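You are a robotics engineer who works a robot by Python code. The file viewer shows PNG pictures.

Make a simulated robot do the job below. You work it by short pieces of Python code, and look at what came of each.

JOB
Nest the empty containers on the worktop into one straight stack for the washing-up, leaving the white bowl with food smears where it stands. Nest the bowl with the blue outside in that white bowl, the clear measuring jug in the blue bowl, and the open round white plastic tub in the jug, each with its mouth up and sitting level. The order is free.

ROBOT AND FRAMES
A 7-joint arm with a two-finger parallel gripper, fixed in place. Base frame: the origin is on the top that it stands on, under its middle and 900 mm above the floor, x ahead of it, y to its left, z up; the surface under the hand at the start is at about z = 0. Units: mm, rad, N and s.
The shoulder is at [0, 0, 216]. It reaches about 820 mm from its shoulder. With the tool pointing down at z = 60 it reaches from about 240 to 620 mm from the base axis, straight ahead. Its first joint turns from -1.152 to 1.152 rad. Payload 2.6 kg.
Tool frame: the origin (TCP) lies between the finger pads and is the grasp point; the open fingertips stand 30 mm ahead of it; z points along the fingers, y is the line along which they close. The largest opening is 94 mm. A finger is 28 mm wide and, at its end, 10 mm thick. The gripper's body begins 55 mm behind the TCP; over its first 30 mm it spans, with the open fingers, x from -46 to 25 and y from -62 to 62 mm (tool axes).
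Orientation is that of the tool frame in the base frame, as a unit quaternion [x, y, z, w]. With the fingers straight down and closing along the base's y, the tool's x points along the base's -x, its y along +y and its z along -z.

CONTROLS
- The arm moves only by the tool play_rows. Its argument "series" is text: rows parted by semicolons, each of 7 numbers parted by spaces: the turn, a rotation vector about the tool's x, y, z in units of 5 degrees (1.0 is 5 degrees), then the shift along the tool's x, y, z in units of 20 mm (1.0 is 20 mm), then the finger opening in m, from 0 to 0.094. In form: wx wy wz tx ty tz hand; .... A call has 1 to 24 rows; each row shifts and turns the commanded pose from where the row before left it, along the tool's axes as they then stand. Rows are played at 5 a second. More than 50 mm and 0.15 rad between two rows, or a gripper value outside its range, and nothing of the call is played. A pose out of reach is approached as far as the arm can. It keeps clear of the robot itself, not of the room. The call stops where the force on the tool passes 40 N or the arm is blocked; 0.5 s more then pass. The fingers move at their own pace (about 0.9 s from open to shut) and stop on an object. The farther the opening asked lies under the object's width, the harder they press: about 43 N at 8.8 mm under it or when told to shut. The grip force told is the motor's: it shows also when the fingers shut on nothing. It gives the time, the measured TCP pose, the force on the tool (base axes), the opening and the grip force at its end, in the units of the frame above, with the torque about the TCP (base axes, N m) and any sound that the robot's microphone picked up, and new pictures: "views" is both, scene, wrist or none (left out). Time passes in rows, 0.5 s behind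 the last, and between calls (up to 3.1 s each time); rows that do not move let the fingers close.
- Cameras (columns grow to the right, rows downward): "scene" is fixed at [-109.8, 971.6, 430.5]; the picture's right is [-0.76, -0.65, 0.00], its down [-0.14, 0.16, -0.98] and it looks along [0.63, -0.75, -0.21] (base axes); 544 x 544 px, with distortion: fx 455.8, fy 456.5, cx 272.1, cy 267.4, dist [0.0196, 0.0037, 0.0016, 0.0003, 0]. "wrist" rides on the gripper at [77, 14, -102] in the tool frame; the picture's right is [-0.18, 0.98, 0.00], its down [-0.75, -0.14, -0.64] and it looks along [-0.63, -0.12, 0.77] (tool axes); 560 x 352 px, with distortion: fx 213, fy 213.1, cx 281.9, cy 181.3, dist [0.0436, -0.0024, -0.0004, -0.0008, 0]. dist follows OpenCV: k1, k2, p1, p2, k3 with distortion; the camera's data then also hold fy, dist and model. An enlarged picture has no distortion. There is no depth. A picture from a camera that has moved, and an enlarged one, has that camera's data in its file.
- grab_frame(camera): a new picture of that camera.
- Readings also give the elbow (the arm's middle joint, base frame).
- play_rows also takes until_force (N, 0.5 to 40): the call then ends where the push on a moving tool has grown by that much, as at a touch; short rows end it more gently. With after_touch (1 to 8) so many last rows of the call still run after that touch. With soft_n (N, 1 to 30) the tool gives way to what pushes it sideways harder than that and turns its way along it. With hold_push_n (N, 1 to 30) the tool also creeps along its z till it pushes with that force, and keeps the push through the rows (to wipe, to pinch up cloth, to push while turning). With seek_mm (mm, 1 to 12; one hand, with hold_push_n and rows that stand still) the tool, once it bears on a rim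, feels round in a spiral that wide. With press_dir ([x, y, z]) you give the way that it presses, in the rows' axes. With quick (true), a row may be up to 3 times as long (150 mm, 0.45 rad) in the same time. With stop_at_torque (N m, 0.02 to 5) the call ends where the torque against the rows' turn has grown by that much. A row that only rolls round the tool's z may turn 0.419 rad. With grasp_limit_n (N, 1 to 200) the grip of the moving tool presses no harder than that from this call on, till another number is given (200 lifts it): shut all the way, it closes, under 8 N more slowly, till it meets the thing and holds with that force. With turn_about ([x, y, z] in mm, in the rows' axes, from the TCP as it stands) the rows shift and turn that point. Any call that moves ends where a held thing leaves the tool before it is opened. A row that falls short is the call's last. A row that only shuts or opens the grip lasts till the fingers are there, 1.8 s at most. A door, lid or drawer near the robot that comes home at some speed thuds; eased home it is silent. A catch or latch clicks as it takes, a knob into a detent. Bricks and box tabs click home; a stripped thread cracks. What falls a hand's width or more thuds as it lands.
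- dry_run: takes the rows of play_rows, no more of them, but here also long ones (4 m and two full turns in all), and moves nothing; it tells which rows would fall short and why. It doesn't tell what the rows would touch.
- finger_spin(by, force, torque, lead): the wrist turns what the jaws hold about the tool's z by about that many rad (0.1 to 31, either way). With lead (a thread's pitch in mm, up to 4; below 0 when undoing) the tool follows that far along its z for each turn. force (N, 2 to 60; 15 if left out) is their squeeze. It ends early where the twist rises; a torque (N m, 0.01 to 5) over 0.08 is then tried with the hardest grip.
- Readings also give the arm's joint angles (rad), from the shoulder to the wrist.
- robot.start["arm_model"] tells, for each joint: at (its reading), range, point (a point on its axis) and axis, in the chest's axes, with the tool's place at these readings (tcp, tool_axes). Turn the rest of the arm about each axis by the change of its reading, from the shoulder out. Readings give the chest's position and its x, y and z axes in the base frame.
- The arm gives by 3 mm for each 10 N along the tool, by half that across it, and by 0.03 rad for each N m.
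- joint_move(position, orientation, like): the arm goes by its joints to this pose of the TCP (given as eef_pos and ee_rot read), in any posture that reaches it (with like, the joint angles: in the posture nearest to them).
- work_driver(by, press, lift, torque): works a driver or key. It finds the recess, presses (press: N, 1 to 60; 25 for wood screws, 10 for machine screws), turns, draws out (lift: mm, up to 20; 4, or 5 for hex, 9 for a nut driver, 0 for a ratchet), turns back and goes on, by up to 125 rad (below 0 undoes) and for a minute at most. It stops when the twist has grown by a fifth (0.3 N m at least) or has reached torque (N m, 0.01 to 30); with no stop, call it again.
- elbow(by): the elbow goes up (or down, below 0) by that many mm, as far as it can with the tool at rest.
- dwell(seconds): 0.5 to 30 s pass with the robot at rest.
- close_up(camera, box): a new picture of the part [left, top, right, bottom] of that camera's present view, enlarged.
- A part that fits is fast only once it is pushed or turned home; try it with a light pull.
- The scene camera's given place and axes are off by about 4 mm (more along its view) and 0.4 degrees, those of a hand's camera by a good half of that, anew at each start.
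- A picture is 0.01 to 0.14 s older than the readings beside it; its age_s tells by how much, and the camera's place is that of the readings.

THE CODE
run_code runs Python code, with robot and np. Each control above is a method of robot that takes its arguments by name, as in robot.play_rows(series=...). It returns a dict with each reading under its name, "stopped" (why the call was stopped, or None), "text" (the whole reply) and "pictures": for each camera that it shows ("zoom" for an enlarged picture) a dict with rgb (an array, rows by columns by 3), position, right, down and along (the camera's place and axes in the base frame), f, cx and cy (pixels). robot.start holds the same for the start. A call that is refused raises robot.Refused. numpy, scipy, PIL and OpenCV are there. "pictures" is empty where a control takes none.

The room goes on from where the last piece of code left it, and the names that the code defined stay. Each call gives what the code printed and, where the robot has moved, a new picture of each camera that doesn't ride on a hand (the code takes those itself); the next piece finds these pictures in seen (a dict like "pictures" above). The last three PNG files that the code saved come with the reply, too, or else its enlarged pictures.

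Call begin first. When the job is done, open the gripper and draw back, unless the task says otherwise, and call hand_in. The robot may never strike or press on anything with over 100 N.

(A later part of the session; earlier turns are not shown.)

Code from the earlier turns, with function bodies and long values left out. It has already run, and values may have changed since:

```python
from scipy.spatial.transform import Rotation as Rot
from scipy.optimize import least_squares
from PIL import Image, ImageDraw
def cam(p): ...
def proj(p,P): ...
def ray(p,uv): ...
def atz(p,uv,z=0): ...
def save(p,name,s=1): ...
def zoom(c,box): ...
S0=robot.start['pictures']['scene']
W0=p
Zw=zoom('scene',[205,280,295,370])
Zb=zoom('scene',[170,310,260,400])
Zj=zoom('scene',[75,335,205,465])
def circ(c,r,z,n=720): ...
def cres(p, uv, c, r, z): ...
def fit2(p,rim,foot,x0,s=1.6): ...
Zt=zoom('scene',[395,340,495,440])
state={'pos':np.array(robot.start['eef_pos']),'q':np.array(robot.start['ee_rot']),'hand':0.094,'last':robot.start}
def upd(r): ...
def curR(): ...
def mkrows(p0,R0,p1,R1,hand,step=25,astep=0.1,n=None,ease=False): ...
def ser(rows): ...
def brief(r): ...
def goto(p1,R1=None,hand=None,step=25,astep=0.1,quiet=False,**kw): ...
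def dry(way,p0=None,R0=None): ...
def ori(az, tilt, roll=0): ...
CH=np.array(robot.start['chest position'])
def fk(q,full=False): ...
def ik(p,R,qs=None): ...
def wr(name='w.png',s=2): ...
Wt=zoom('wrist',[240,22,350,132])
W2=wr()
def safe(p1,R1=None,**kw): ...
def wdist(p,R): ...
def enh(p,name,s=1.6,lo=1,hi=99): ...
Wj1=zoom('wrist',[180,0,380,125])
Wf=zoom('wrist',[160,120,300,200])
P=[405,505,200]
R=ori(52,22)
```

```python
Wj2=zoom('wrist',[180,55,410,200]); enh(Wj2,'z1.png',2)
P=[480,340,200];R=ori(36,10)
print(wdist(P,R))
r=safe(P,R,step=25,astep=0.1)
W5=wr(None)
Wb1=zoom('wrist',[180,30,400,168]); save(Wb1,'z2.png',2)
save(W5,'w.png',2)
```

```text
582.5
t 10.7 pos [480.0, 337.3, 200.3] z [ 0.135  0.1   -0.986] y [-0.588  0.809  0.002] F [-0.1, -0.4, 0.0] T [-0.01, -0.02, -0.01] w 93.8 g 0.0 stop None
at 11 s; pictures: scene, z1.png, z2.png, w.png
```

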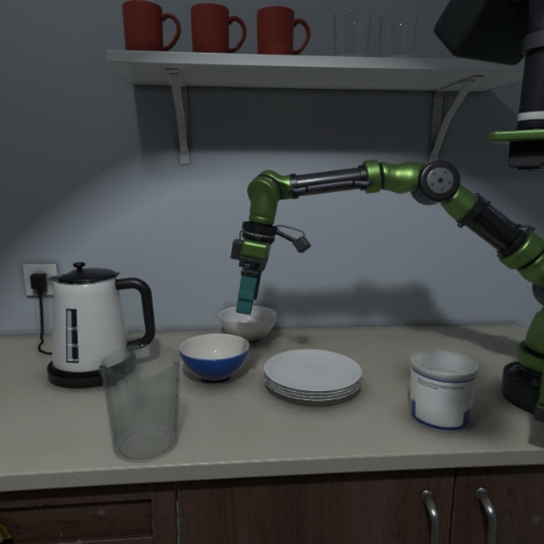

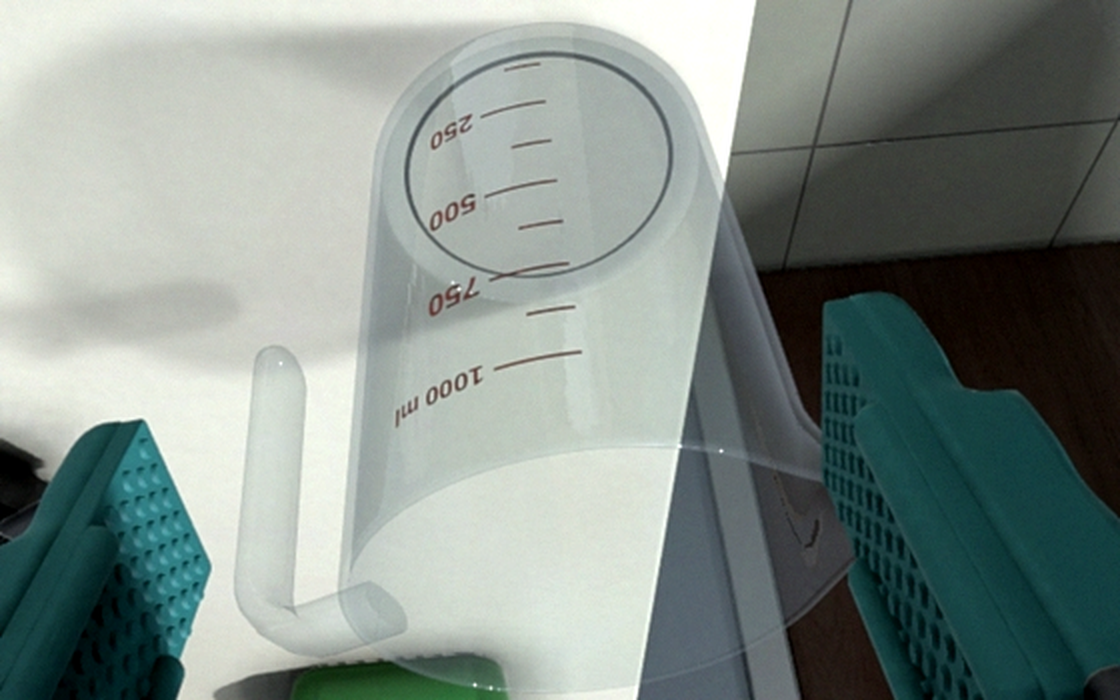

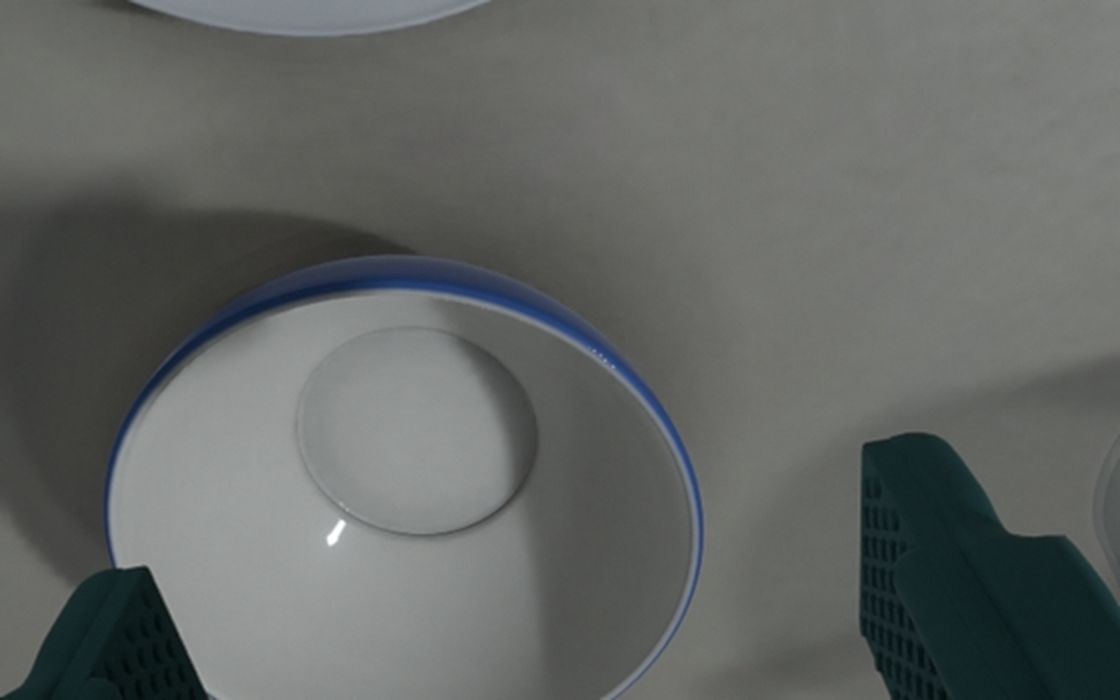

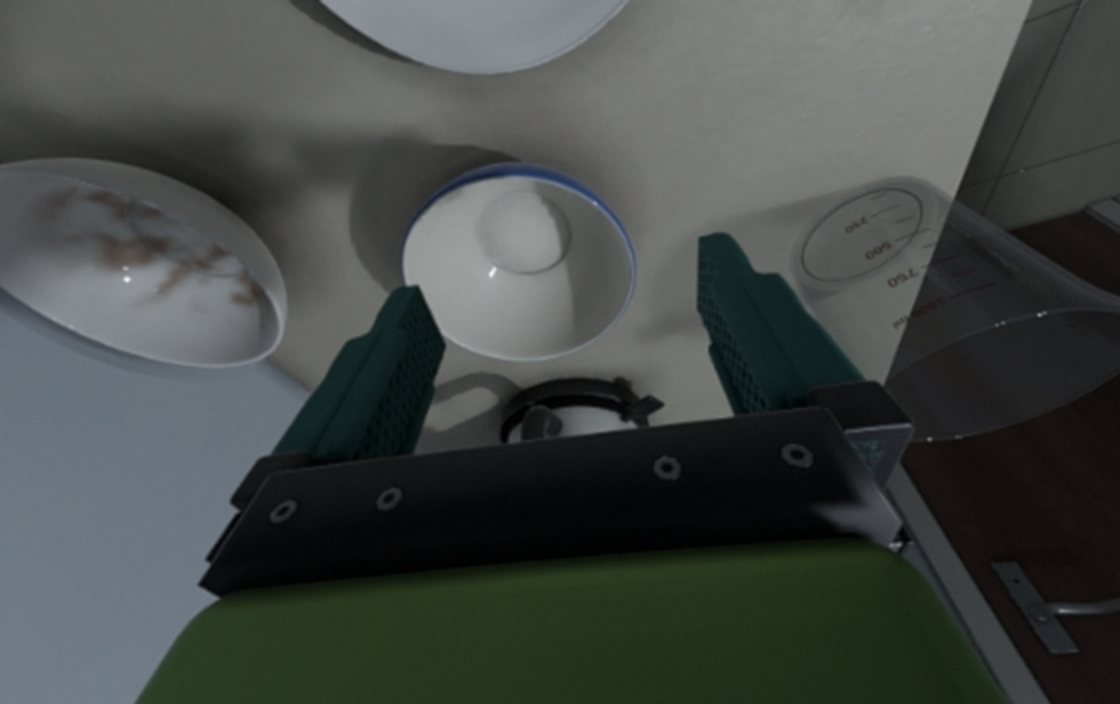

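```python
nW=np.array([-1,1,0])/np.sqrt(2)
def atwall(p,uv,d=-445):
    r=ray(p,uv); t=(d-p['position']@nW)/(r@nW); return p['position']+r*t[:,None]
print(atwall(S0,[[185,164],[433,165],[135,85],[440,92]]).round())
for d in (-300,-250,-200): print(d,atwall(S0,[[107,60],[170,72],[478,78]],d).round())
P=[560,140,190];R=ori(12,10)
print(wdist(P,R),ik(P,R)); print(fk(ik(P,R)[0],True)[2].round())
r=safe(P,R,step=25,astep=0.1)
W6=wr()
Ww1=zoom('wrist',[160,60,360,185]); enh(Ww1,'z1.png',2)
```

```text
[[ 832.  203.  443.]
 [ 370. -259.  441.]
 [ 912.  283.  630.]
 [ 367. -262.  624.]]
-300 [[ 828.  404.  655.]
 [ 736.  312.  634.]
 [ 250. -175.  631.]]
-250 [[ 784.  431.  644.]
 [ 697.  343.  624.]
 [ 233. -121.  622.]]
-200 [[740. 457. 634.]
 [657. 374. 615.]
 [216. -67. 612.]]
568.7 (array([-0.167,  0.76 ,  0.16 ,  1.016, -0.536,  1.419, -0.304]), 0.0)
[[  0.  -1.  99.]
 [  0.  -1. 215.]
 [ 64.  10. 283.]
 [230.  43. 421.]
 [329.  71. 429.]
 [526. 133. 387.]
 [537. 135. 323.]]
t 12.9 pos [559.8, 144.4, 188.3] z [ 0.168  0.038 -0.985] y [-0.212  0.977  0.002] F [-0.2, -0.3, 0.4] T [0.0, 0.0, -0.01] w 93.8 g 0.1 stop None
at 13 s; pictures: scene, w.png, z1.png
```

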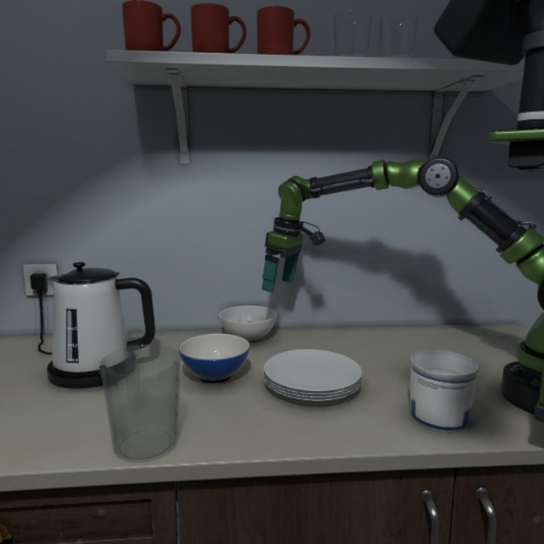

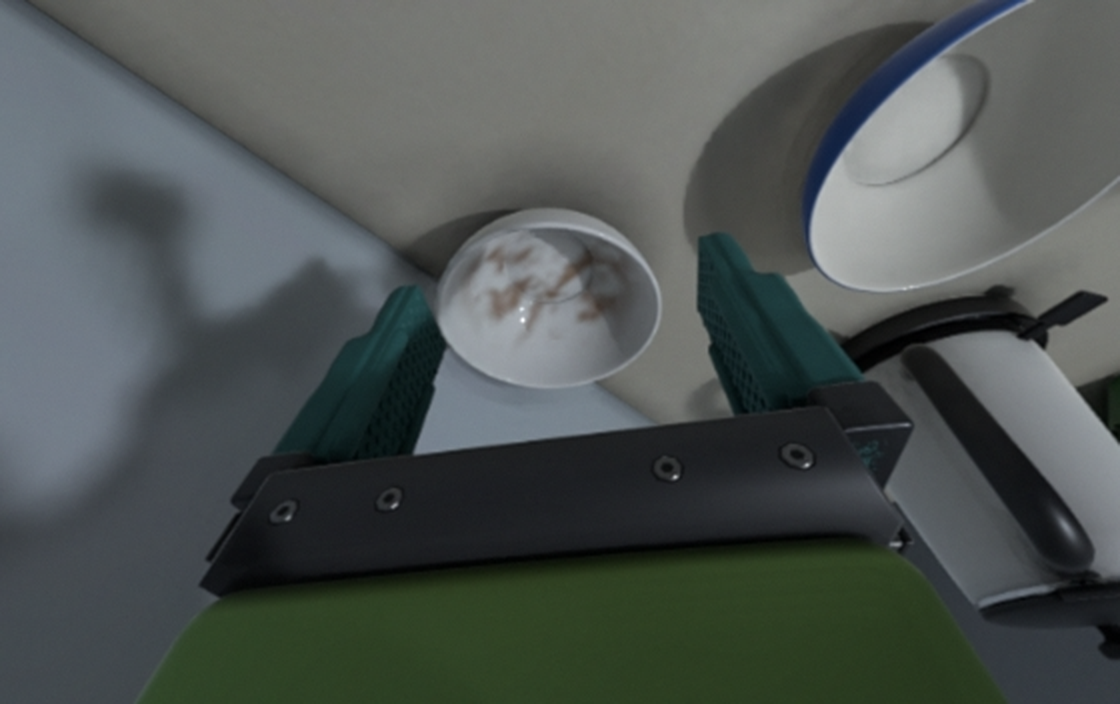

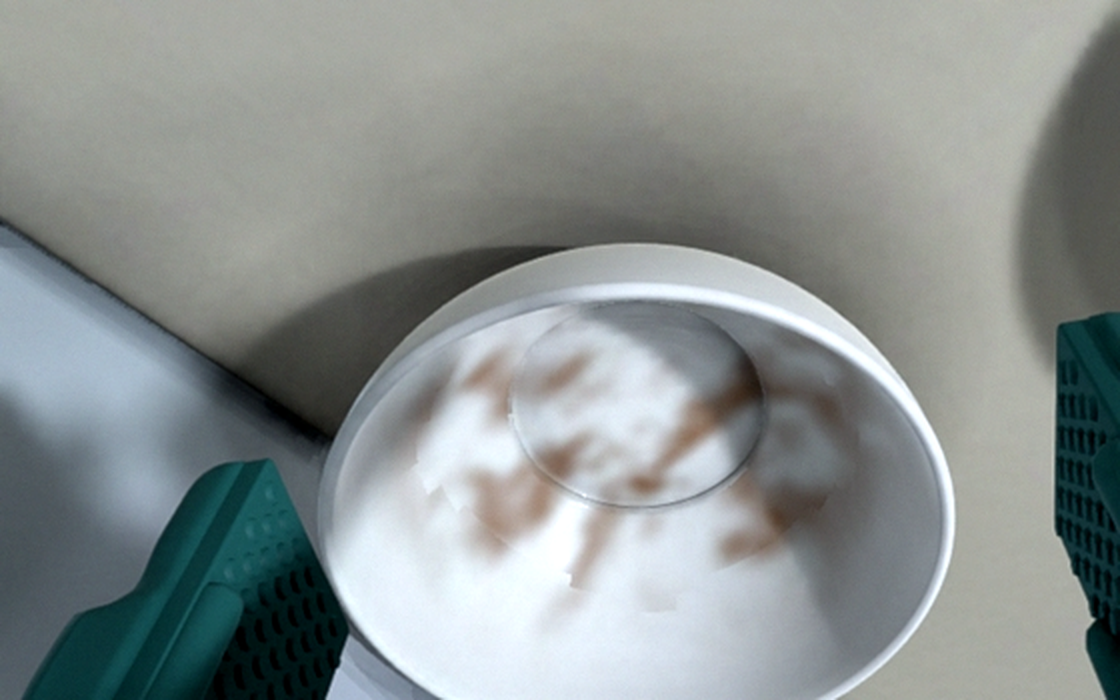

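```python
def sc(pts,s): return (np.array(pts,float)+.5)/s-.5
def fitc(obs,x0,verbose=True):
    f=lambda x: np.concatenate([cres(p,uv,x[:2],x[2],x[3])*np.linalg.norm(p['position']-np.array([x[0],x[1],x[3]]))/p['f'] for p,uv in obs])
    r=least_squares(f,x0,diff_step=1e-4); return r.x.round(1),'rms mm',np.sqrt((r.fun**2).mean()).round(2)
oW=[(Zw,sc([(143,335),(420,250),(685,328),(420,414),(200,389),(600,390),(250,270),(600,269)],1.6)),
    (Ww1,sc([(326,520),(948,520),(650,291),(500,314),(800,329),(900,412),(400,373),(900,640),(400,675)],2)),
    (W5,sc([(230,364),(283,320),(100,337),(20,296)],2)),(W6,sc([(545,386),(659,305),(480,370),(620,365)],2))]
print('white rim centreline',fitc(oW,[673,145,73,62]),fitc(oW[1:],[673,145,73,62]))
oB=[(Zb,sc([(92,372),(437,234),(764,345),(432,480),(200,456),(650,443),(200,273),(650,257)],1.6)),
    (Wb1,sc([(110,510),(400,291),(698,530),(200,345),(600,363),(650,660),(670,435),(135,412)],2)),
    (W5,sc([(525,359),(470,349),(590,343)],2)),(W6,sc([(905,289),(812,230),(1000,258),(1100,198),(850,133),(950,48)],2))]
print('blue rim centreline',fitc(oB,[567,359,73,67]),fitc(oB[1:],[567,359,73,67]))
oJ=[(Zj,sc([(168,200),(230,127),(330,87),(455,68),(600,76),(690,115),(260,262),(340,274)],1.6)),
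    (Wj1,sc([(282,500),(330,375),(450,287),(560,255),(660,246),(360,642),(470,684),(600,692),(700,671),(780,640)],2)),
    (Wj2,sc([(350,575),(420,500),(520,461),(620,447),(475,687),(600,690),(720,661)],2))]
print('jug rim',fitc(oJ,[474,598,58,143]),fitc(oJ[1:],[474,598,58,143]))
oJb=[(Zj,sc([(301,760),(510,633),(645,705),(430,826),(360,678),(580,785)],1.6)),
    (Wj2,sc([(407,175),(550,53),(672,155),(530,276),(450,86),(630,238)],2)),
    (Wj1,sc([(352,0),(420,100),(530,139),(640,98),(700,0)],2)),(W5,sc([(803,260),(890,189),(922,215),(830,281)],2))]
print('jug ring',fitc(oJb,[474,598,40,3]),fitc(oJb[1:],[474,598,40,3]))
oT=[(Zt,sc([(139,160),(200,103),(330,86),(500,107),(650,160),(721,238),(670,293),(540,309),(350,288),(200,230)],1.6)),
    (Wt,sc([(244,300),(460,52),(669,280),(450,519),(300,133),(615,125),(610,448),(300,447)],1.6))]
print('tub rim',fitc(oT,[142,215,54,105]))
print('wall',atz(W6,sc([(30,0),(200,118),(380,240),(650,424)],2))@nW, atz(W0,[[0,72],[272,200],[130,130]])@nW)
print('blue floor',fitc([(Wb1,sc([(297,425),(415,326),(538,435),(425,535),(345,511),(510,495)],2)),(W6,sc([(870,185),(988,85),(955,55),(940,155)],2)),(W2,sc([(432,185),(469,230),(440,255),(394,215)],2))],[567,359,35,10]))
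print('white floor',fitc([(Ww1,sc([(511,410),(765,405),(645,508),(585,496),(730,478),(540,330)],2))],[673,145,35,10]))
```

```text
white rim centreline (array([674.7, 142.6,  74.7,  61. ]), 'rms mm', np.float64(1.27)) (array([676.9, 142.1,  75.8,  58.9]), 'rms mm', np.float64(1.15))
blue rim centreline (array([568.8, 357.2,  73.8,  66.4]), 'rms mm', np.float64(1.24)) (array([568.4, 356.9,  73.9,  67. ]), 'rms mm', np.float64(1.24))
jug rim (array([469.8, 599.2,  59.2, 145.3]), 'rms mm', np.float64(0.58)) (array([467. , 595.7,  58.1, 148.5]), 'rms mm', np.float64(0.33))
jug ring (array([469. , 598.7,  40.1,   1.1]), 'rms mm', np.float64(0.89)) (array([467.9, 597. ,  40. ,   3. ]), 'rms mm', np.float64(0.49))
tub rim (array([139.5, 211.9,  55. , 103.9]), 'rms mm', np.float64(2.24))
wall [-443.87133787 -446.11272374 -447.5422021  -453.37993438] [-445.68042301 -446.15874838 -437.93168074]
blue floor (array([567.1, 356.1,  34.5,   9.3]), 'rms mm', np.float64(0.9))
white floor (array([ 4.639e+02,  1.395e+02, -2.000e-01,  2.795e+02]), 'rms mm', np.float64(0.0))
at 13 s; pictures: none, as the robot has not moved
```

```python
def adj(p,dx):
    # dx: 3 shift (camera axes), 3 rot (camera axes)
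    M=np.stack([p['right'],p['down'],p['along']],1)
    M2=M@Rot.from_rotvec(dx[3:]).as_matrix()
    q=dict(p); q['position']=p['position']+M@dx[:3]; q['right'],q['down'],q['along']=M2.T
    return q
def isS(p): return abs(p['position'][1]-971.6)<1
oBf=[(Wb1,sc([(297,425),(415,326),(538,435),(425,535),(345,511),(510,495)],2)),(W6,sc([(870,185),(988,85),(955,55),(940,155)],2)),(W2,sc([(432,185),(469,230),(440,255),(394,215)],2))]
oBfoot=[(Zb,sc([(285,658),(435,703),(588,642),(340,692),(540,683)],1.6))]
oTb=[(Zt,sc([(136,655),(200,732),(330,785),(480,803),(600,782),(640,740)],1.6))]
oWf=[(Ww1,sc([(511,410),(765,405),(645,508),(585,496),(730,478),(540,330)],2))]
oTi=[(Wt,sc([(280,300),(460,102),(636,290),(450,497),(330,160),(600,180),(590,440)],1.6))]
names=['dS']*6+['dW']*6+['Wx','Wy','Wr','Wz','Bx','By','Br','Bz','Jx','Jy','Jr','Jz','Jbr','Jbz','Tx','Ty','Tr','Tz','Bfr','Bfz','Bfootr','Tbr','Wfr','Wfz','Tir','Tiz']
x0=np.r_[np.zeros(12),674,143,74,61,568,357,74,66,469,598,59,145,40,2,140,212,55,104,34,9,34,49,35,9,52,70]
def allres(x,split=False):
    dS=np.r_[x[:3],x[3:6]/1000];dW=np.r_[x[6:9],x[9:12]/1000]
    v=dict(zip(names[12:],x[12:])); out=[]
    for obs,c,r,z in [(oW,'W','Wr','Wz'),(oB,'B','Br','Bz'),(oJ,'J','Jr','Jz'),(oJb,'J','Jbr','Jbz'),(oT,'T','Tr','Tz'),(oBf,'B','Bfr','Bfz'),(oBfoot,'B','Bfootr',None),(oTb,'T','Tbr',None),(oWf,'W','Wfr','Wfz'),(oTi,'T','Tir','Tiz')]:
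        cc=[v[c+'x'],v[c+'y']]; zz=v[z] if z else 0
        for p,uv in obs:
            q=adj(p,dS if isS(p) else dW)
            e=cres(q,uv,cc,v[r],zz)*np.linalg.norm(p['position']-np.array([cc[0],cc[1],zz]))/p['f']
            out.append(e/0.5)
            if split: print(r,'S' if isS(p) else 'W',e.round(1))
    out+= [x[:3]/np.array([4,4,6]),x[3:6]/7,x[6:9]/2.5,x[9:12]/4,[(v['Tir']-v['Tr']+3.5)/1],[(v['Wfz']-8)/2]]
    return np.concatenate(out)
rr=least_squares(allres,x0,x_scale=1,diff_step=None,jac='3-point',loss='soft_l1',max_nfev=30)
print([(n,round(float(a),1)) for n,a in zip(names,rr.x)])
_=allres(rr.x,True)
```

```text
[('dS', 2.9), ('dS', -0.7), ('dS', -4.5), ('dS', 2.2), ('dS', 2.8), ('dS', -2.3), ('dW', -0.1), ('dW', -2.2), ('dW', -1.2), ('dW', -1.5), ('dW', -8.2), ('dW', -1.5), ('Wx', 668.9), ('Wy', 139.9), ('Wr', 73.8), ('Wz', 64.6), ('Bx', 566.4), ('By', 353.0), ('Br', 73.0), ('Bz', 67.5), ('Jx', 469.1), ('Jy', 595.0), ('Jr', 58.9), ('Jz', 145.2), ('Jbr', 40.0), ('Jbz', -0.1), ('Tx', 137.8), ('Ty', 207.6), ('Tr', 54.7), ('Tz', 105.7), ('Bfr', 34.4), ('Bfz', 8.5), ('Bfootr', 34.3), ('Tbr', 49.5), ('Wfr', 35.4), ('Wfz', 5.3), ('Tir', 51.1), ('Tiz', 74.6)]
Wr S [ 0.7  0.2  0.6  1.  -0.   0.7  0.4 -0.1]
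Wr W [-0.7 -0.7 -0.2 -0.2  0.7  1.8  0.1 -0.7 -2.5]
Wr W [ 0.1 -2.7  1.9  0.2]
Wr W [ 0.2 -0.6 -1.1  1.2]
Br S [ 0.1  0.5 -0.2  0.3  0.5 -0.5 -0.4  0.7]
Br W [ 0.5  0.4 -0.8  0.3  0.6 -0.2 -0.8 -0.1]
Br W [ 0.6 -0.1  0. ]
Br W [-0.2  0.1  0.7 -0.9 -4.5  0. ]
Jr S [-0.5 -0.1 -0.5 -0.1  0.3 -0.2  0.1 -0.5]
Jr W [ 0.9 -0.6 -0.8 -0.1 -0.   0.4  0.7  0.2  0.4 -0.1]
Jr W [ 0.7  0.4  0.4  0.5 -0.4 -0.5 -0.2]
Jbr S [ 0.   0.1 -0.1  0.   0.7  0.4]
Jbr W [-0.9  0.4  0.5 -0.7 -1.1  0. ]
Jbr W [-0.2  0.7 -0.  -1.   0.5]
Jbr W [ 0.5 -0.5  0.2 -0.4]
Tr S [-0.   0.  -0.   0.3  0.2  0.2 -0.5  0.4  0.1  0.3]
Tr W [-0.1 -0.2  0.1  0.  -0.1 -0.  -1.1  0.3]
Bfr W [ 0.6  0.4 -1.1 -0.3 -0.   0.4]
Bfr W [-0.2 -0.   0.1  1.7]
Bfr W [-0.9  2.8 -0.2 -3. ]
Bfootr S [-0.1 -0.   0.2  0.2 -0.5]
Tbr S [ 0.2 -0.7  0.1  0.6 -0.2 -0. ]
Wfr W [ 0.2  0.6 -0.3  0.3 -0.3 -0.7]
Tir W [ 0.9 -0.2  0.4 -0.  -0.9  0.9 -2.3]
at 13 s; pictures: none, as the robot has not moved
```

```python
X=rr.x; dS=np.r_[X[:3],X[3:6]/1000]; dW=np.r_[X[6:9],X[9:12]/1000]
V=dict(zip(names[12:],X[12:]))
def cal(p): return adj(p,dS if isS(p) else dW)
from scipy.interpolate import splprep,splev
def prof(p,pts,c,zs,s=1.6):
    pts=sc(pts,s); tck,u=splprep(pts.T,s=1.0,k=min(3,len(pts)-1)); uv=np.array(splev(np.linspace(0,1,300),tck)).T
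    return np.array([np.linalg.norm(atz(cal(p),uv,z)[:,:2]-c,axis=1).min() for z in zs])
zs=np.arange(5,70,5)
cB=np.array([V['Bx'],V['By']]);cW=np.array([V['Wx'],V['Wy']]);cJ=np.array([V['Jx'],V['Jy']]);cT=np.array([V['Tx'],V['Ty']])
def sil_blue():
    a=Zb['rgb'].astype(int); m=(a[...,2]-a[...,0]>14)
    L=[];Rr=[]
    for y in range(235,405,8):
        xs=np.where(m[y])[0]; L.append((xs.min()-.5,y)); Rr.append((xs.max()+.5,y))
    return L,Rr
L,Rr=sil_blue()
a=prof(Zb,L,cB,zs,1);b=prof(Zb,Rr,cB,zs,1)
print('blue',list(zip(zs,((a+b)/2).round(1))))
a=prof(Zw,[(137,335),(143,375),(160,425),(195,482),(240,527)],cW,zs);b=prof(Zw,[(691,328),(686,370),(667,425),(630,487),(580,537),(530,567),(480,585)],cW,zs)
print('white',list(zip(zs,a.round(1),b.round(1))))
print('wall',atz(cal(W6),sc([(30,0),(200,118),(380,240),(650,424)],2))@nW, cW@nW[:2])
```

```text
blue [(np.int64(5), np.float64(19.0)), (np.int64(10), np.float64(27.7)), (np.int64(15), np.float64(36.9)), (np.int64(20), np.float64(46.5)), (np.int64(25), np.float64(53.8)), (np.int64(30), np.float64(59.0)), (np.int64(35), np.float64(62.7)), (np.int64(40), np.float64(66.0)), (np.int64(45), np.float64(68.4)), (np.int64(50), np.float64(70.4)), (np.int64(55), np.float64(71.6)), (np.int64(60), np.float64(73.0)), (np.int64(65), np.float64(74.5))]
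white [(np.int64(5), np.float64(49.6), np.float64(38.9)), (np.int64(10), np.float64(48.1), np.float64(46.0)), (np.int64(15), np.float64(50.3), np.float64(51.6)), (np.int64(20), np.float64(55.1), np.float64(56.3)), (np.int64(25), np.float64(59.4), np.float64(60.2)), (np.int64(30), np.float64(63.0), np.float64(63.6)), (np.int64(35), np.float64(66.0), np.float64(66.4)), (np.int64(40), np.float64(68.5), np.float64(68.8)), (np.int64(45), np.float64(70.5), np.float64(70.7)), (np.int64(50), np.float64(72.1), np.float64(72.3)), (np.int64(55), np.float64(73.4), np.float64(73.5)), (np.int64(60), np.float64(74.2), np.float64(74.3)), (np.int64(65), np.float64(74.7), np.float64(74.7))]
wall [-443.77048641 -446.20197873 -447.93028035 -454.72076547] -374.1067304349981
at 13 s; pictures: none, as the robot has not moved
```

```python
R=ori(20,0,90)
print(ik([510,170,120],R), ik([510,170,30],R))
r=safe([510,170,120],R,hand=0.03,step=25,astep=0.14)
r=safe([510,170,42],R,step=15)
r=goto([510,170,24],R,step=1.5,until_force=2.5)
print(r['text'])
r=upd(robot.dwell(seconds=0.6)); brief(r)
r=goto([510,170,120],R,step=20)
```

```text
(array([-0.41 ,  0.797, -0.156,  1.171, -0.278,  1.397,  1.08 ]), 0.0) (array([-0.43 ,  0.933, -0.185,  1.236, -0.139,  1.159,  1.126]), 0.0)
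t 15.6 pos [512.0, 170.0, 120.2] z [ 0.008 -0.003 -1.   ] y [0.942 0.336 0.006] F [0.8, -0.1, -0.5] T [-0.04, -0.02, -0.01] w 30.3 g 0.0 stop None
t 17.2 pos [509.9, 168.7, 41.5] z [-0.001  0.006 -1.   ] y [0.938 0.348 0.001] F [0.6, -0.7, -0.1] T [0.02, -0.02, 0.0] w 30.3 g 0.0 stop None
t 19.8 pos [508.7, 171.4, 30.4] z [-0.004  0.001 -1.   ] y [ 0.938  0.346 -0.004] F [0.5, 0.2, 0.2] T [0.02, -0.05, 0.01] w 30.3 g 0.1 stop stopped in row 10: the force on the tool changed by as much as was asked; the commanded pose now lies on the row's line, as far along as the tool got
t: 19.8
eef_pos: [508.7, 171.4, 30.4]
ee_rot: [0.572, 0.821, -0.001, -0.002]
force: [0.5, 0.2, 0.2]
ft_torque: [0.02, -0.05, 0.01]
width: 30.3
gripper_force: 0.1
joint angles: [-0.367, 0.932, -0.079, 1.227, -0.241, 1.162, 1.178]
elbow: [249.3, 91.8, 378.5]
joints allow a turn about the tool's z of: [3.142, -4.538]
chest position: [0.5, -0.6, 215.3]
chest axes: [[1.0, 0.0, 0.0], [0.0, 1.0, 0.0], [0.0, 0.0, 1.0]]
stopped in row 10: the force on the tool changed by as much as was asked; the commanded pose now lies on the row's line, as far along as the tool got
t 20.4 pos [508.7, 171.3, 30.4] z [-0.004  0.001 -1.   ] y [ 0.938  0.346 -0.004] F [-0.2, 0.1, 0.3] T [-0.01, -0.05, 0.0] w 30.3 g 0.1 stop None
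t 21.8 pos [510.6, 170.0, 120.3] z [ 0.    -0.003 -1.   ] y [ 0.941  0.339 -0.   ] F [0.2, 0.7, -0.3] T [-0.03, -0.03, -0.01] w 30.3 g 0.0 stop None
at 22 s; pictures: scene
```

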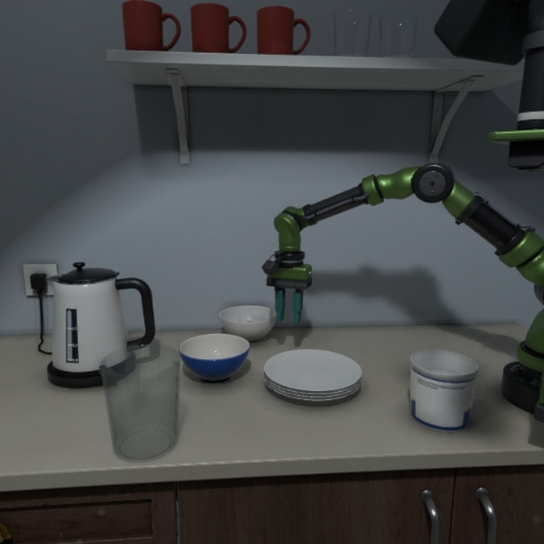

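```python
def u(a): return np.array([np.cos(np.radians(a)),np.sin(np.radians(a)),0])
aB=25; RB=ori(aB,12,90); zt=RB.as_matrix()[:,2]
tipB=np.r_[cB,53.3]-69.6*u(aB)
gB=tipB-30*zt
print(gB,wdist(gB,RB))
r=safe(gB-45*zt,RB,step=20)
r=safe(gB-25*zt,RB,step=10)
W7=wr()
def overlay(p,name,circles,s=2,pts=()):
    im=Image.fromarray(p['rgb']).resize((int(p['rgb'].shape[1]*s),int(p['rgb'].shape[0]*s)),Image.LANCZOS); d=ImageDraw.Draw(im)
    q=cal(p)
    for c,r_,z in circles:
        for x,y in (proj(q,circ(c,r_,z,90))+.5)*s-.5: d.ellipse([x-1,y-1,x+1,y+1],fill=(255,0,0))
    for P in pts:
        x,y=(proj(q,P)[0]+.5)*s-.5; d.ellipse([x-2,y-2,x+2,y+2],fill=(255,255,0))
    im.save(name)
Z=zoom('wrist',[200,20,480,195]); overlay(Z,'z1.png',[(cB,73,67.5)])
Z=zoom('scene',[180,280,290,390]); overlay(Z,'z2.png',[(cB,73,67.5)],1.6)
```

```text
[497.62711505 320.92260662  82.64442802] 554.5
t 23.7 pos [486.6, 317.1, 125.6] z [ 0.186  0.091 -0.978] y [0.888 0.41  0.207] F [-0.1, -0.4, 0.5] T [0.01, -0.01, -0.01] w 30.3 g 0.1 stop None
t 24.5 pos [496.6, 318.3, 107.5] z [ 0.19   0.084 -0.978] y [0.885 0.417 0.208] F [-0.5, -0.1, 0.1] T [-0.01, 0.01, -0.01] w 30.3 g 0.0 stop None
at 24 s; pictures: scene, w.png, z1.png, z2.png
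```

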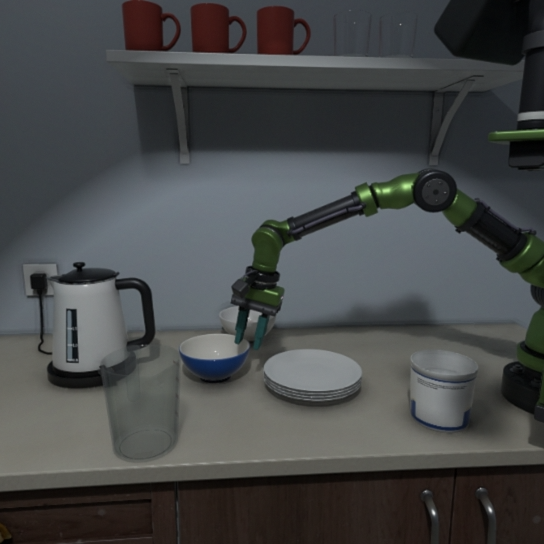

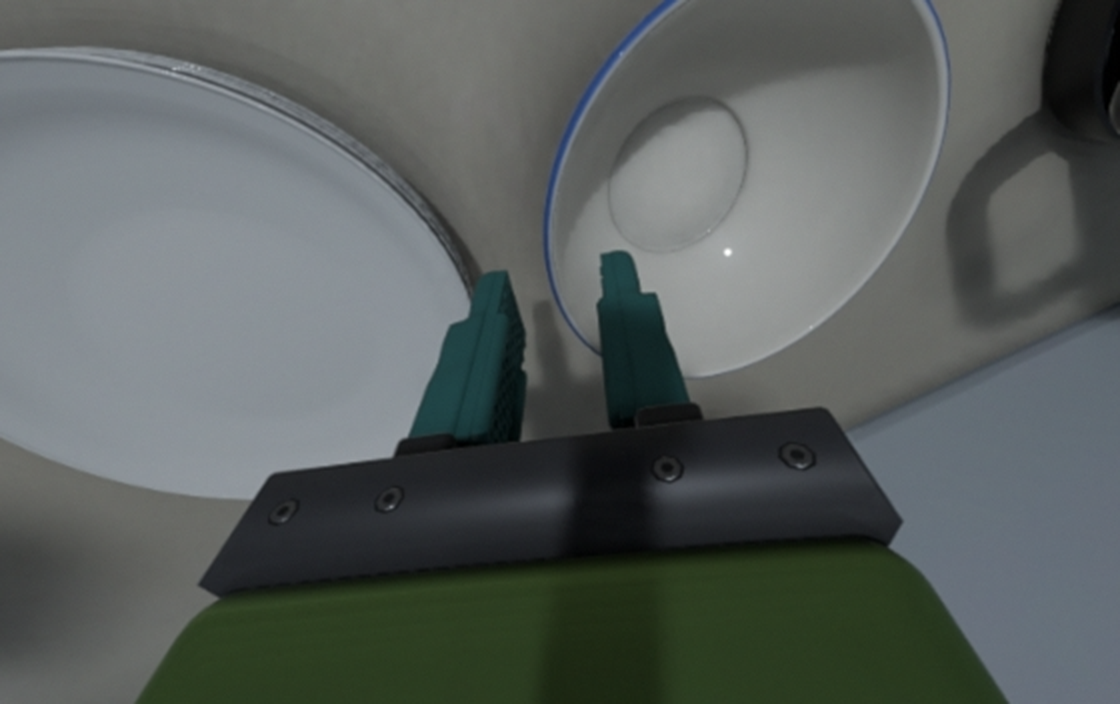

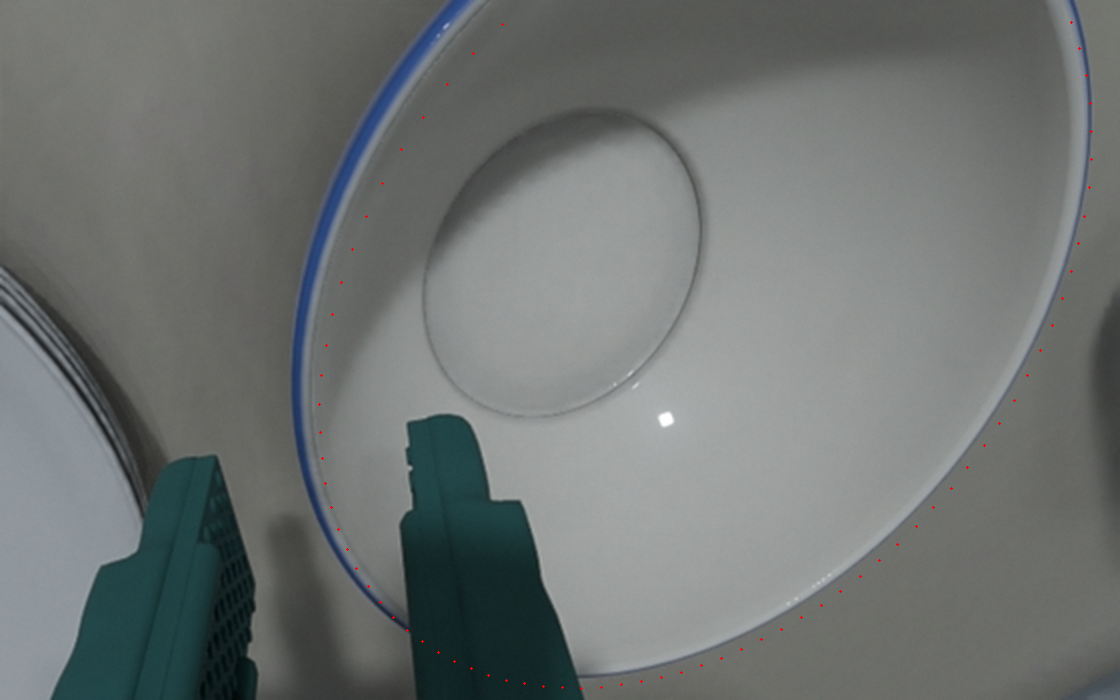

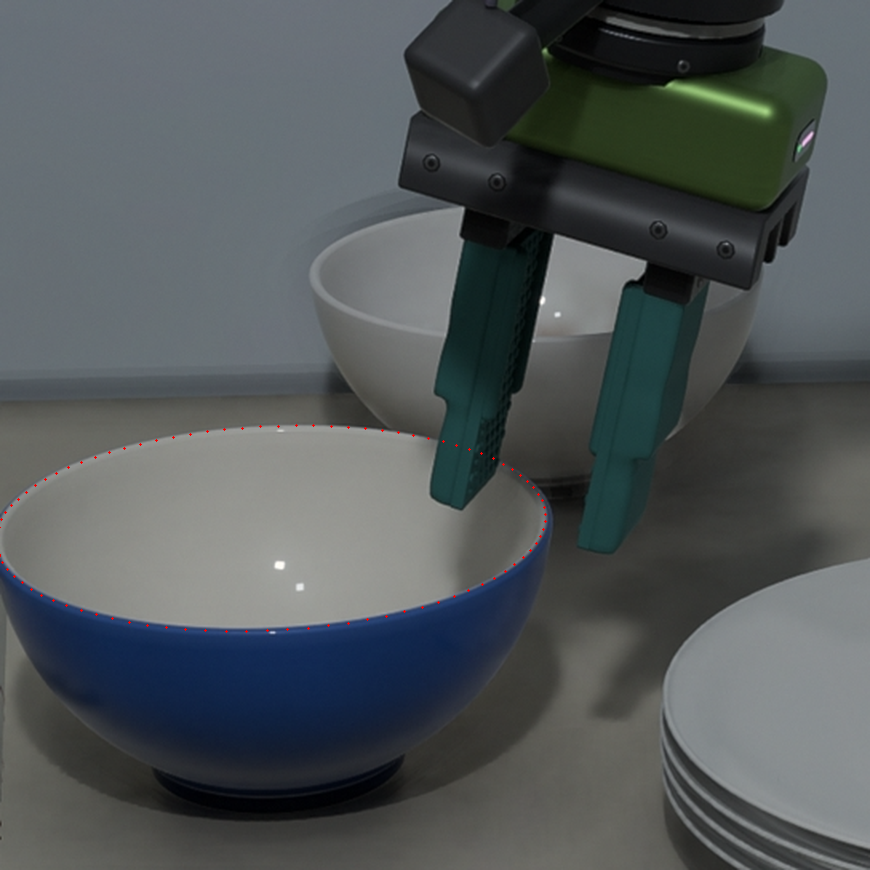

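```python
r=upd(robot.dwell(seconds=0.6)); brief(r)
Wb2=zoom('wrist',[200,20,480,195]); save(Wb2,'z1.png',2)
Zf=zoom('scene',[215,290,285,360]); 
Rm=curR().as_matrix()
tips=[state['pos']+Rm@np.array([sx*14,sy*15.15,30]) for sx in(-1,1) for sy in (-1,1)]
overlay(Zf,'z2.png',[],1.6,tips)
Wf2=zoom('wrist',[220,110,340,185]); overlay(Wf2,'z3.png',[],2,tips)
```

```text
t 25.1 pos [496.3, 318.6, 107.9] z [ 0.191  0.086 -0.978] y [0.885 0.417 0.21 ] F [0.0, -1.1, -0.1] T [0.0, -0.04, -0.04] w 30.3 g 0.1 stop None
at 25 s; pictures: scene, z1.png, z2.png, z3.png
```

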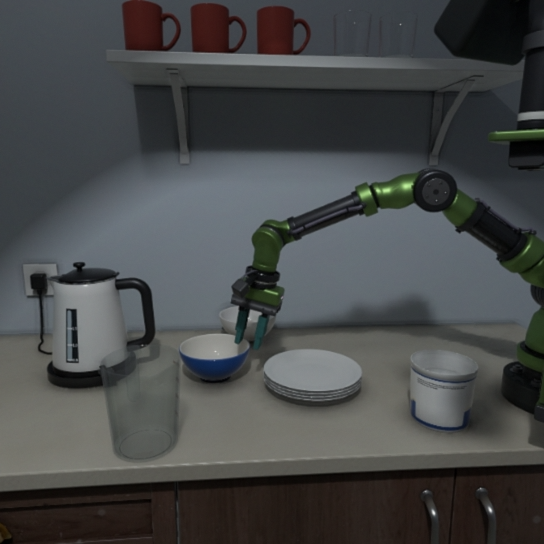

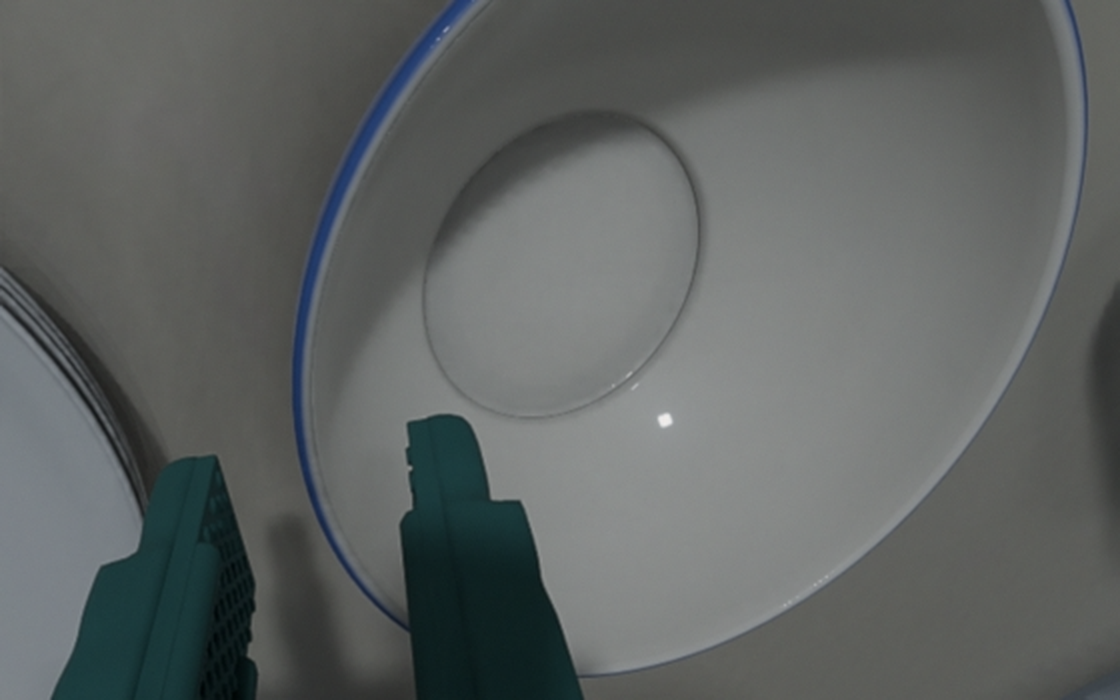

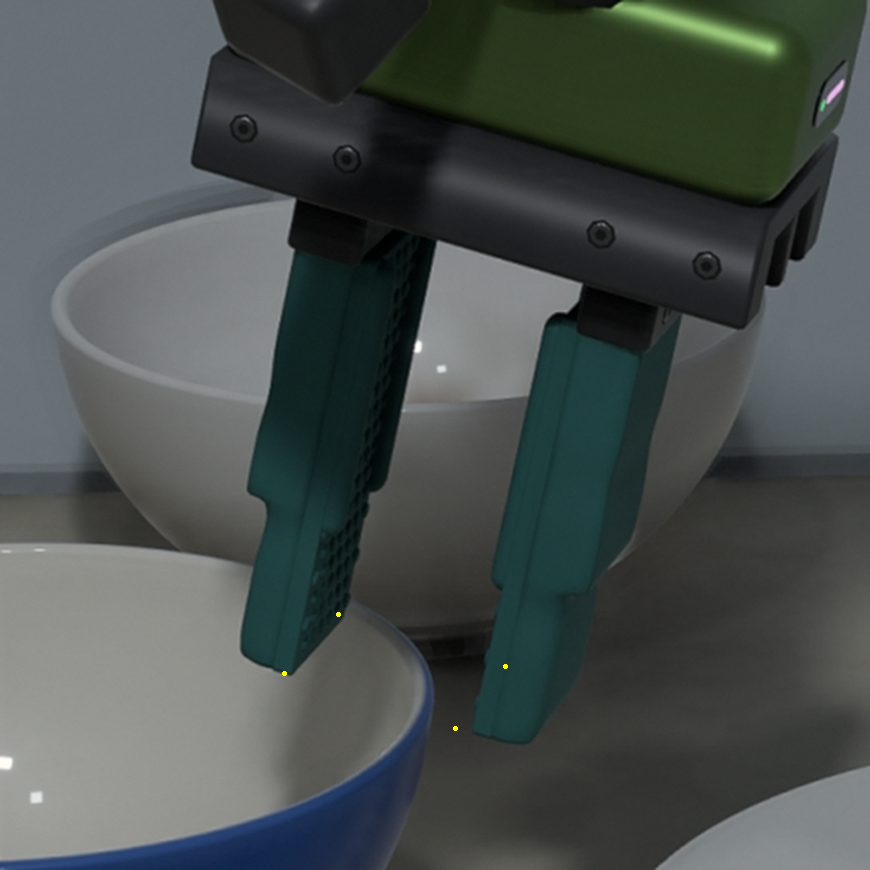

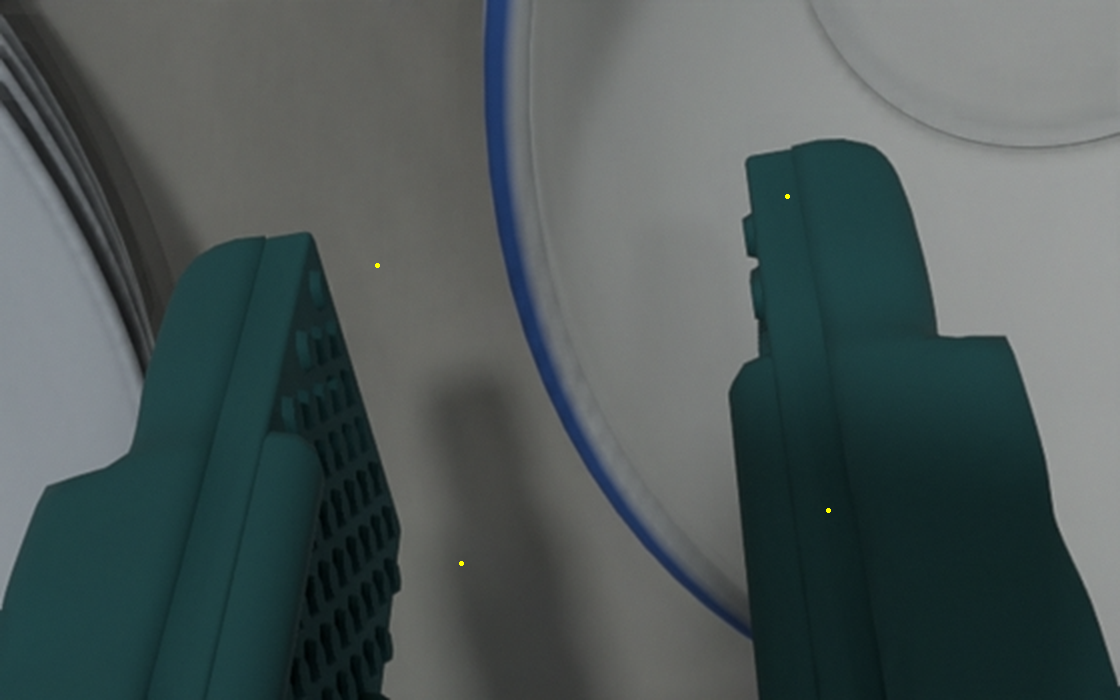

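```python
oB2=oB+[(Wb2,sc([(306,400),(325,262),(380,120),(470,10),(345,555),(620,671),(800,597),(950,463),(1050,285),(1081,130),(1062,0)],2))]
oB2[3]=(W6,sc([(905,289),(812,230),(1000,258),(1100,198),(950,48)],2))
oBf2=oBf[:2]+[(Wb2,sc([(423,295),(600,110),(700,230),(535,417),(630,376),(470,177)],2))]
oB=oB2;oBf=oBf2
pF=state['pos'].copy(); RF=curR().as_matrix()
fobs=[(Wf2,(1,-1),sc([(312,232)],2)),(Wf2,(-1,-1),sc([(400,527)],2)),(Wf2,(1,1),sc([(746,157)],2)),
      (Zf,(1,1),sc([(290,675)],1.6)),(Zf,(-1,1),sc([(348,612)],1.6)),(Zf,(1,-1),sc([(473,733)],1.6))]
def res2(x,split=False):
    out=[allres(x[:-3],split)]
    a,b,c=x[-3:]
    dS=np.r_[x[:3],x[3:6]/1000];dW=np.r_[x[6:9],x[9:12]/1000]
    for p,(sx,sy),uv in fobs:
        P=pF+RF@np.array([sx*a,sy*b,c]); q=adj(p,dS if isS(p) else dW)
        e=(proj(q,P)-uv)[0]*np.linalg.norm(P-p['position'])/p['f']
        out.append(e/(0.5 if isS(p) else 0.2))
        if split: print('f',e.round(1))
    out.append([(a-14)/0.7,(b-16)/0.7,(c-30.3)/0.5])
    return np.concatenate(out)
r2=least_squares(res2,np.r_[X,14,16,30],jac='2-point',loss='soft_l1',max_nfev=25)
print([(n,round(float(a),1)) for n,a in zip(names+['a','b','c'],r2.x)])
_=res2(r2.x,True)
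```

```text
[('dS', 6.2), ('dS', 0.2), ('dS', -10.0), ('dS', 3.4), ('dS', -2.2), ('dS', -1.3), ('dW', 4.0), ('dW', -0.1), ('dW', -1.1), ('dW', 2.0), ('dW', -9.3), ('dW', -6.1), ('Wx', 670.1), ('Wy', 143.3), ('Wr', 74.0), ('Wz', 65.4), ('Bx', 566.2), ('By', 356.4), ('Br', 72.8), ('Bz', 67.9), ('Jx', 467.9), ('Jy', 598.5), ('Jr', 59.0), ('Jz', 145.8), ('Jbr', 40.1), ('Jbz', -0.5), ('Tx', 136.2), ('Ty', 210.5), ('Tr', 54.7), ('Tz', 106.0), ('Bfr', 34.3), ('Bfz', 8.7), ('Bfootr', 34.3), ('Tbr', 49.3), ('Wfr', 35.5), ('Wfz', 5.3), ('Tir', 51.0), ('Tiz', 76.1), ('a', 14.2), ('b', 16.2), ('c', 31.4)]
Wr S [ 0.8  0.3  0.5  0.6 -0.2  0.3  0.5  0.1]
Wr W [-0.3 -0.9 -0.2 -0.   0.4  1.4  0.4 -0.4 -2.1]
Wr W [ 0.3 -2.4  1.4 -0.9]
Wr W [ 0.6 -0.8 -0.7  1.6]
Br S [-0.3  0.3 -0.6  0.   0.3 -0.8 -0.7  0.5]
Br W [ 0.4  0.1 -1.5  0.2 -0.2 -0.6 -1.6 -0.2]
Br W [ 0.5 -0.2 -0.2]
Br W [-0.3 -0.1  0.8 -0.7  0.6]
Br W [ 0.4  0.7 -0.5  0.9 -0.5 -0.6  0.1 -0.1  0.3  0.4  0.4]
Jr S [-0.5 -0.  -0.4  0.1  0.5 -0.2 -0.3 -0.8]
Jr W [ 0.8 -0.5 -0.7 -0.1 -0.1  0.1  0.5  0.2  0.4 -0.1]
Jr W [ 1.3  1.1  0.9  0.9 -0.5 -0.5 -0.3]
Jbr S [-0.2 -0.1 -0.1  0.1  0.4  0.6]
Jbr W [-1.1  0.3  0.4 -0.8 -1.1  0. ]
Jbr W [-1.1  0.4  0.4 -0.2  1.1]
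Jbr W [ 0.9 -0.7  0.  -0. ]
Tr S [ 0.  -0.1 -0.1  0.3  0.3  0.2 -0.6  0.3  0.1  0.4]
Tr W [-0.  -0.2  0.   0.  -0.1 -0.1 -1.1  0.3]
Bfr W [ 0.4 -0.  -1.4 -0.3 -0.1  0.3]
Bfr W [-0.5 -0.   0.1  1.7]
Bfr W [-0.3  0.1  0.2 -0.5  0.   0.5]
Bfootr S [-0.2  0.1  0.2  0.3 -0.4]
Tbr S [-0.1 -0.7  0.2  0.7 -0.1  0. ]
Wfr W [ 0.2  0.5 -0.2  0.3 -0.3 -0.6]
Tir W [ 0.9 -0.3  0.5  0.  -1.   0.9 -2.2]
f [-0.   0.1]
f [0.2 0.9]
f [0.1 0.3]
f [-0.3  0.2]
f [-0.7  0.7]
f [-0.4  0.1]
at 25 s; pictures: none, as the robot has not moved
```

```python
X=r2.x; dS=np.r_[X[:3],X[3:6]/1000]; dW=np.r_[X[6:9],X[9:12]/1000]
V=dict(zip(names[12:],X[12:]))
cB=np.array([V['Bx'],V['By']]);cW=np.array([V['Wx'],V['Wy']]);cJ=np.array([V['Jx'],V['Jy']]);cT=np.array([V['Tx'],V['Ty']])
def sync():
    state['cp']=state['pos'].copy(); state['cR']=curR()
sync()
def goto(p1,R1=None,hand=None,step=25,astep=0.1,quiet=False,n=None,ease=False,hold=0,**kw):
    if R1 is None: R1=state['cR']
    if hand is not None: state['hand']=hand
    rows=mkrows(state['cp'],state['cR'],p1,R1,state['hand'],step,astep,n,ease)+[[0]*6+[state['hand']]]*hold
    bad=False
    for i in range(0,len(rows),24):
        r=upd(robot.play_rows(series=ser(rows[i:i+24]),**kw))
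        if r['stopped'] or 'out of reach' in r['text']: bad=True;break
    if bad: sync()
    else: state['cp']=np.array(p1,float); state['cR']=R1
    if not quiet: brief(r); print('    err',(state['pos']-np.array(p1)).round(1),np.degrees((curR()*R1.inv()).as_rotvec()).round(2))
    return r
def dry(way):
    p0,R0=state['cp'],state['cR']; rows=[]
    for p1,R1 in way:
        rows+=mkrows(p0,R0,p1,R1,state['hand'],n=1); p0,R0=p1,R1
    return robot.dry_run(series=ser(rows))
def safe(p1,R1=None,**kw):
    R1=state['cR'] if R1 is None else R1
    t=dry([(p1,R1)])['text']
    if 'every row is in reach' not in t:
        raise RuntimeError('NOT MOVED: '+t)
    return goto(p1,R1,**kw)
def grip(w,n=3,**kw):
    state['hand']=w
    r=upd(robot.play_rows(series=ser([[0]*6+[w]]*n),**kw)); brief(r); return r
def still(s=1.0):
    r=upd(robot.dwell(seconds=s)); brief(r); return r
tipB=np.r_[cB,53.2]-69.6*u(aB); gB=tipB-30.3*zt
r=safe(gB-15*zt,RB,step=6)
r=safe(gB,RB,step=4,until_force=3,hold=2)
F0=still()
Z=zoom('wrist',[220,90,380,190]); save(Z,'z1.png',2)
Z=zoom('scene',[180,290,280,390]); save(Z,'z2.png',1.6)
```

```text
t 25.7 pos [492.4, 322.3, 97.4] z [ 0.19   0.085 -0.978] y [0.883 0.421 0.208] F [0.1, 0.2, 0.2] T [0.0, 0.04, 0.03] w 30.3 g 0.0 stop None
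    err [-2.2 -0.7 -0.1] [-0.27 -0.13  0.43]
t 27.1 pos [495.9, 323.9, 82.2] z [ 0.191  0.086 -0.978] y [0.884 0.418 0.21 ] F [1.1, 0.1, 0.9] T [0.0, -0.01, 0.0] w 30.3 g 0.1 stop None
    err [-1.5 -0.4 -0.6] [-0.16 -0.18  0.28]
t 28.1 pos [495.9, 323.9, 82.3] z [ 0.191  0.086 -0.978] y [0.884 0.418 0.21 ] F [-0.8, -0.2, -0.8] T [-0.01, 0.02, 0.03] w 30.3 g 0.2 stop None
at 28 s; pictures: scene, z1.png, z2.png
```

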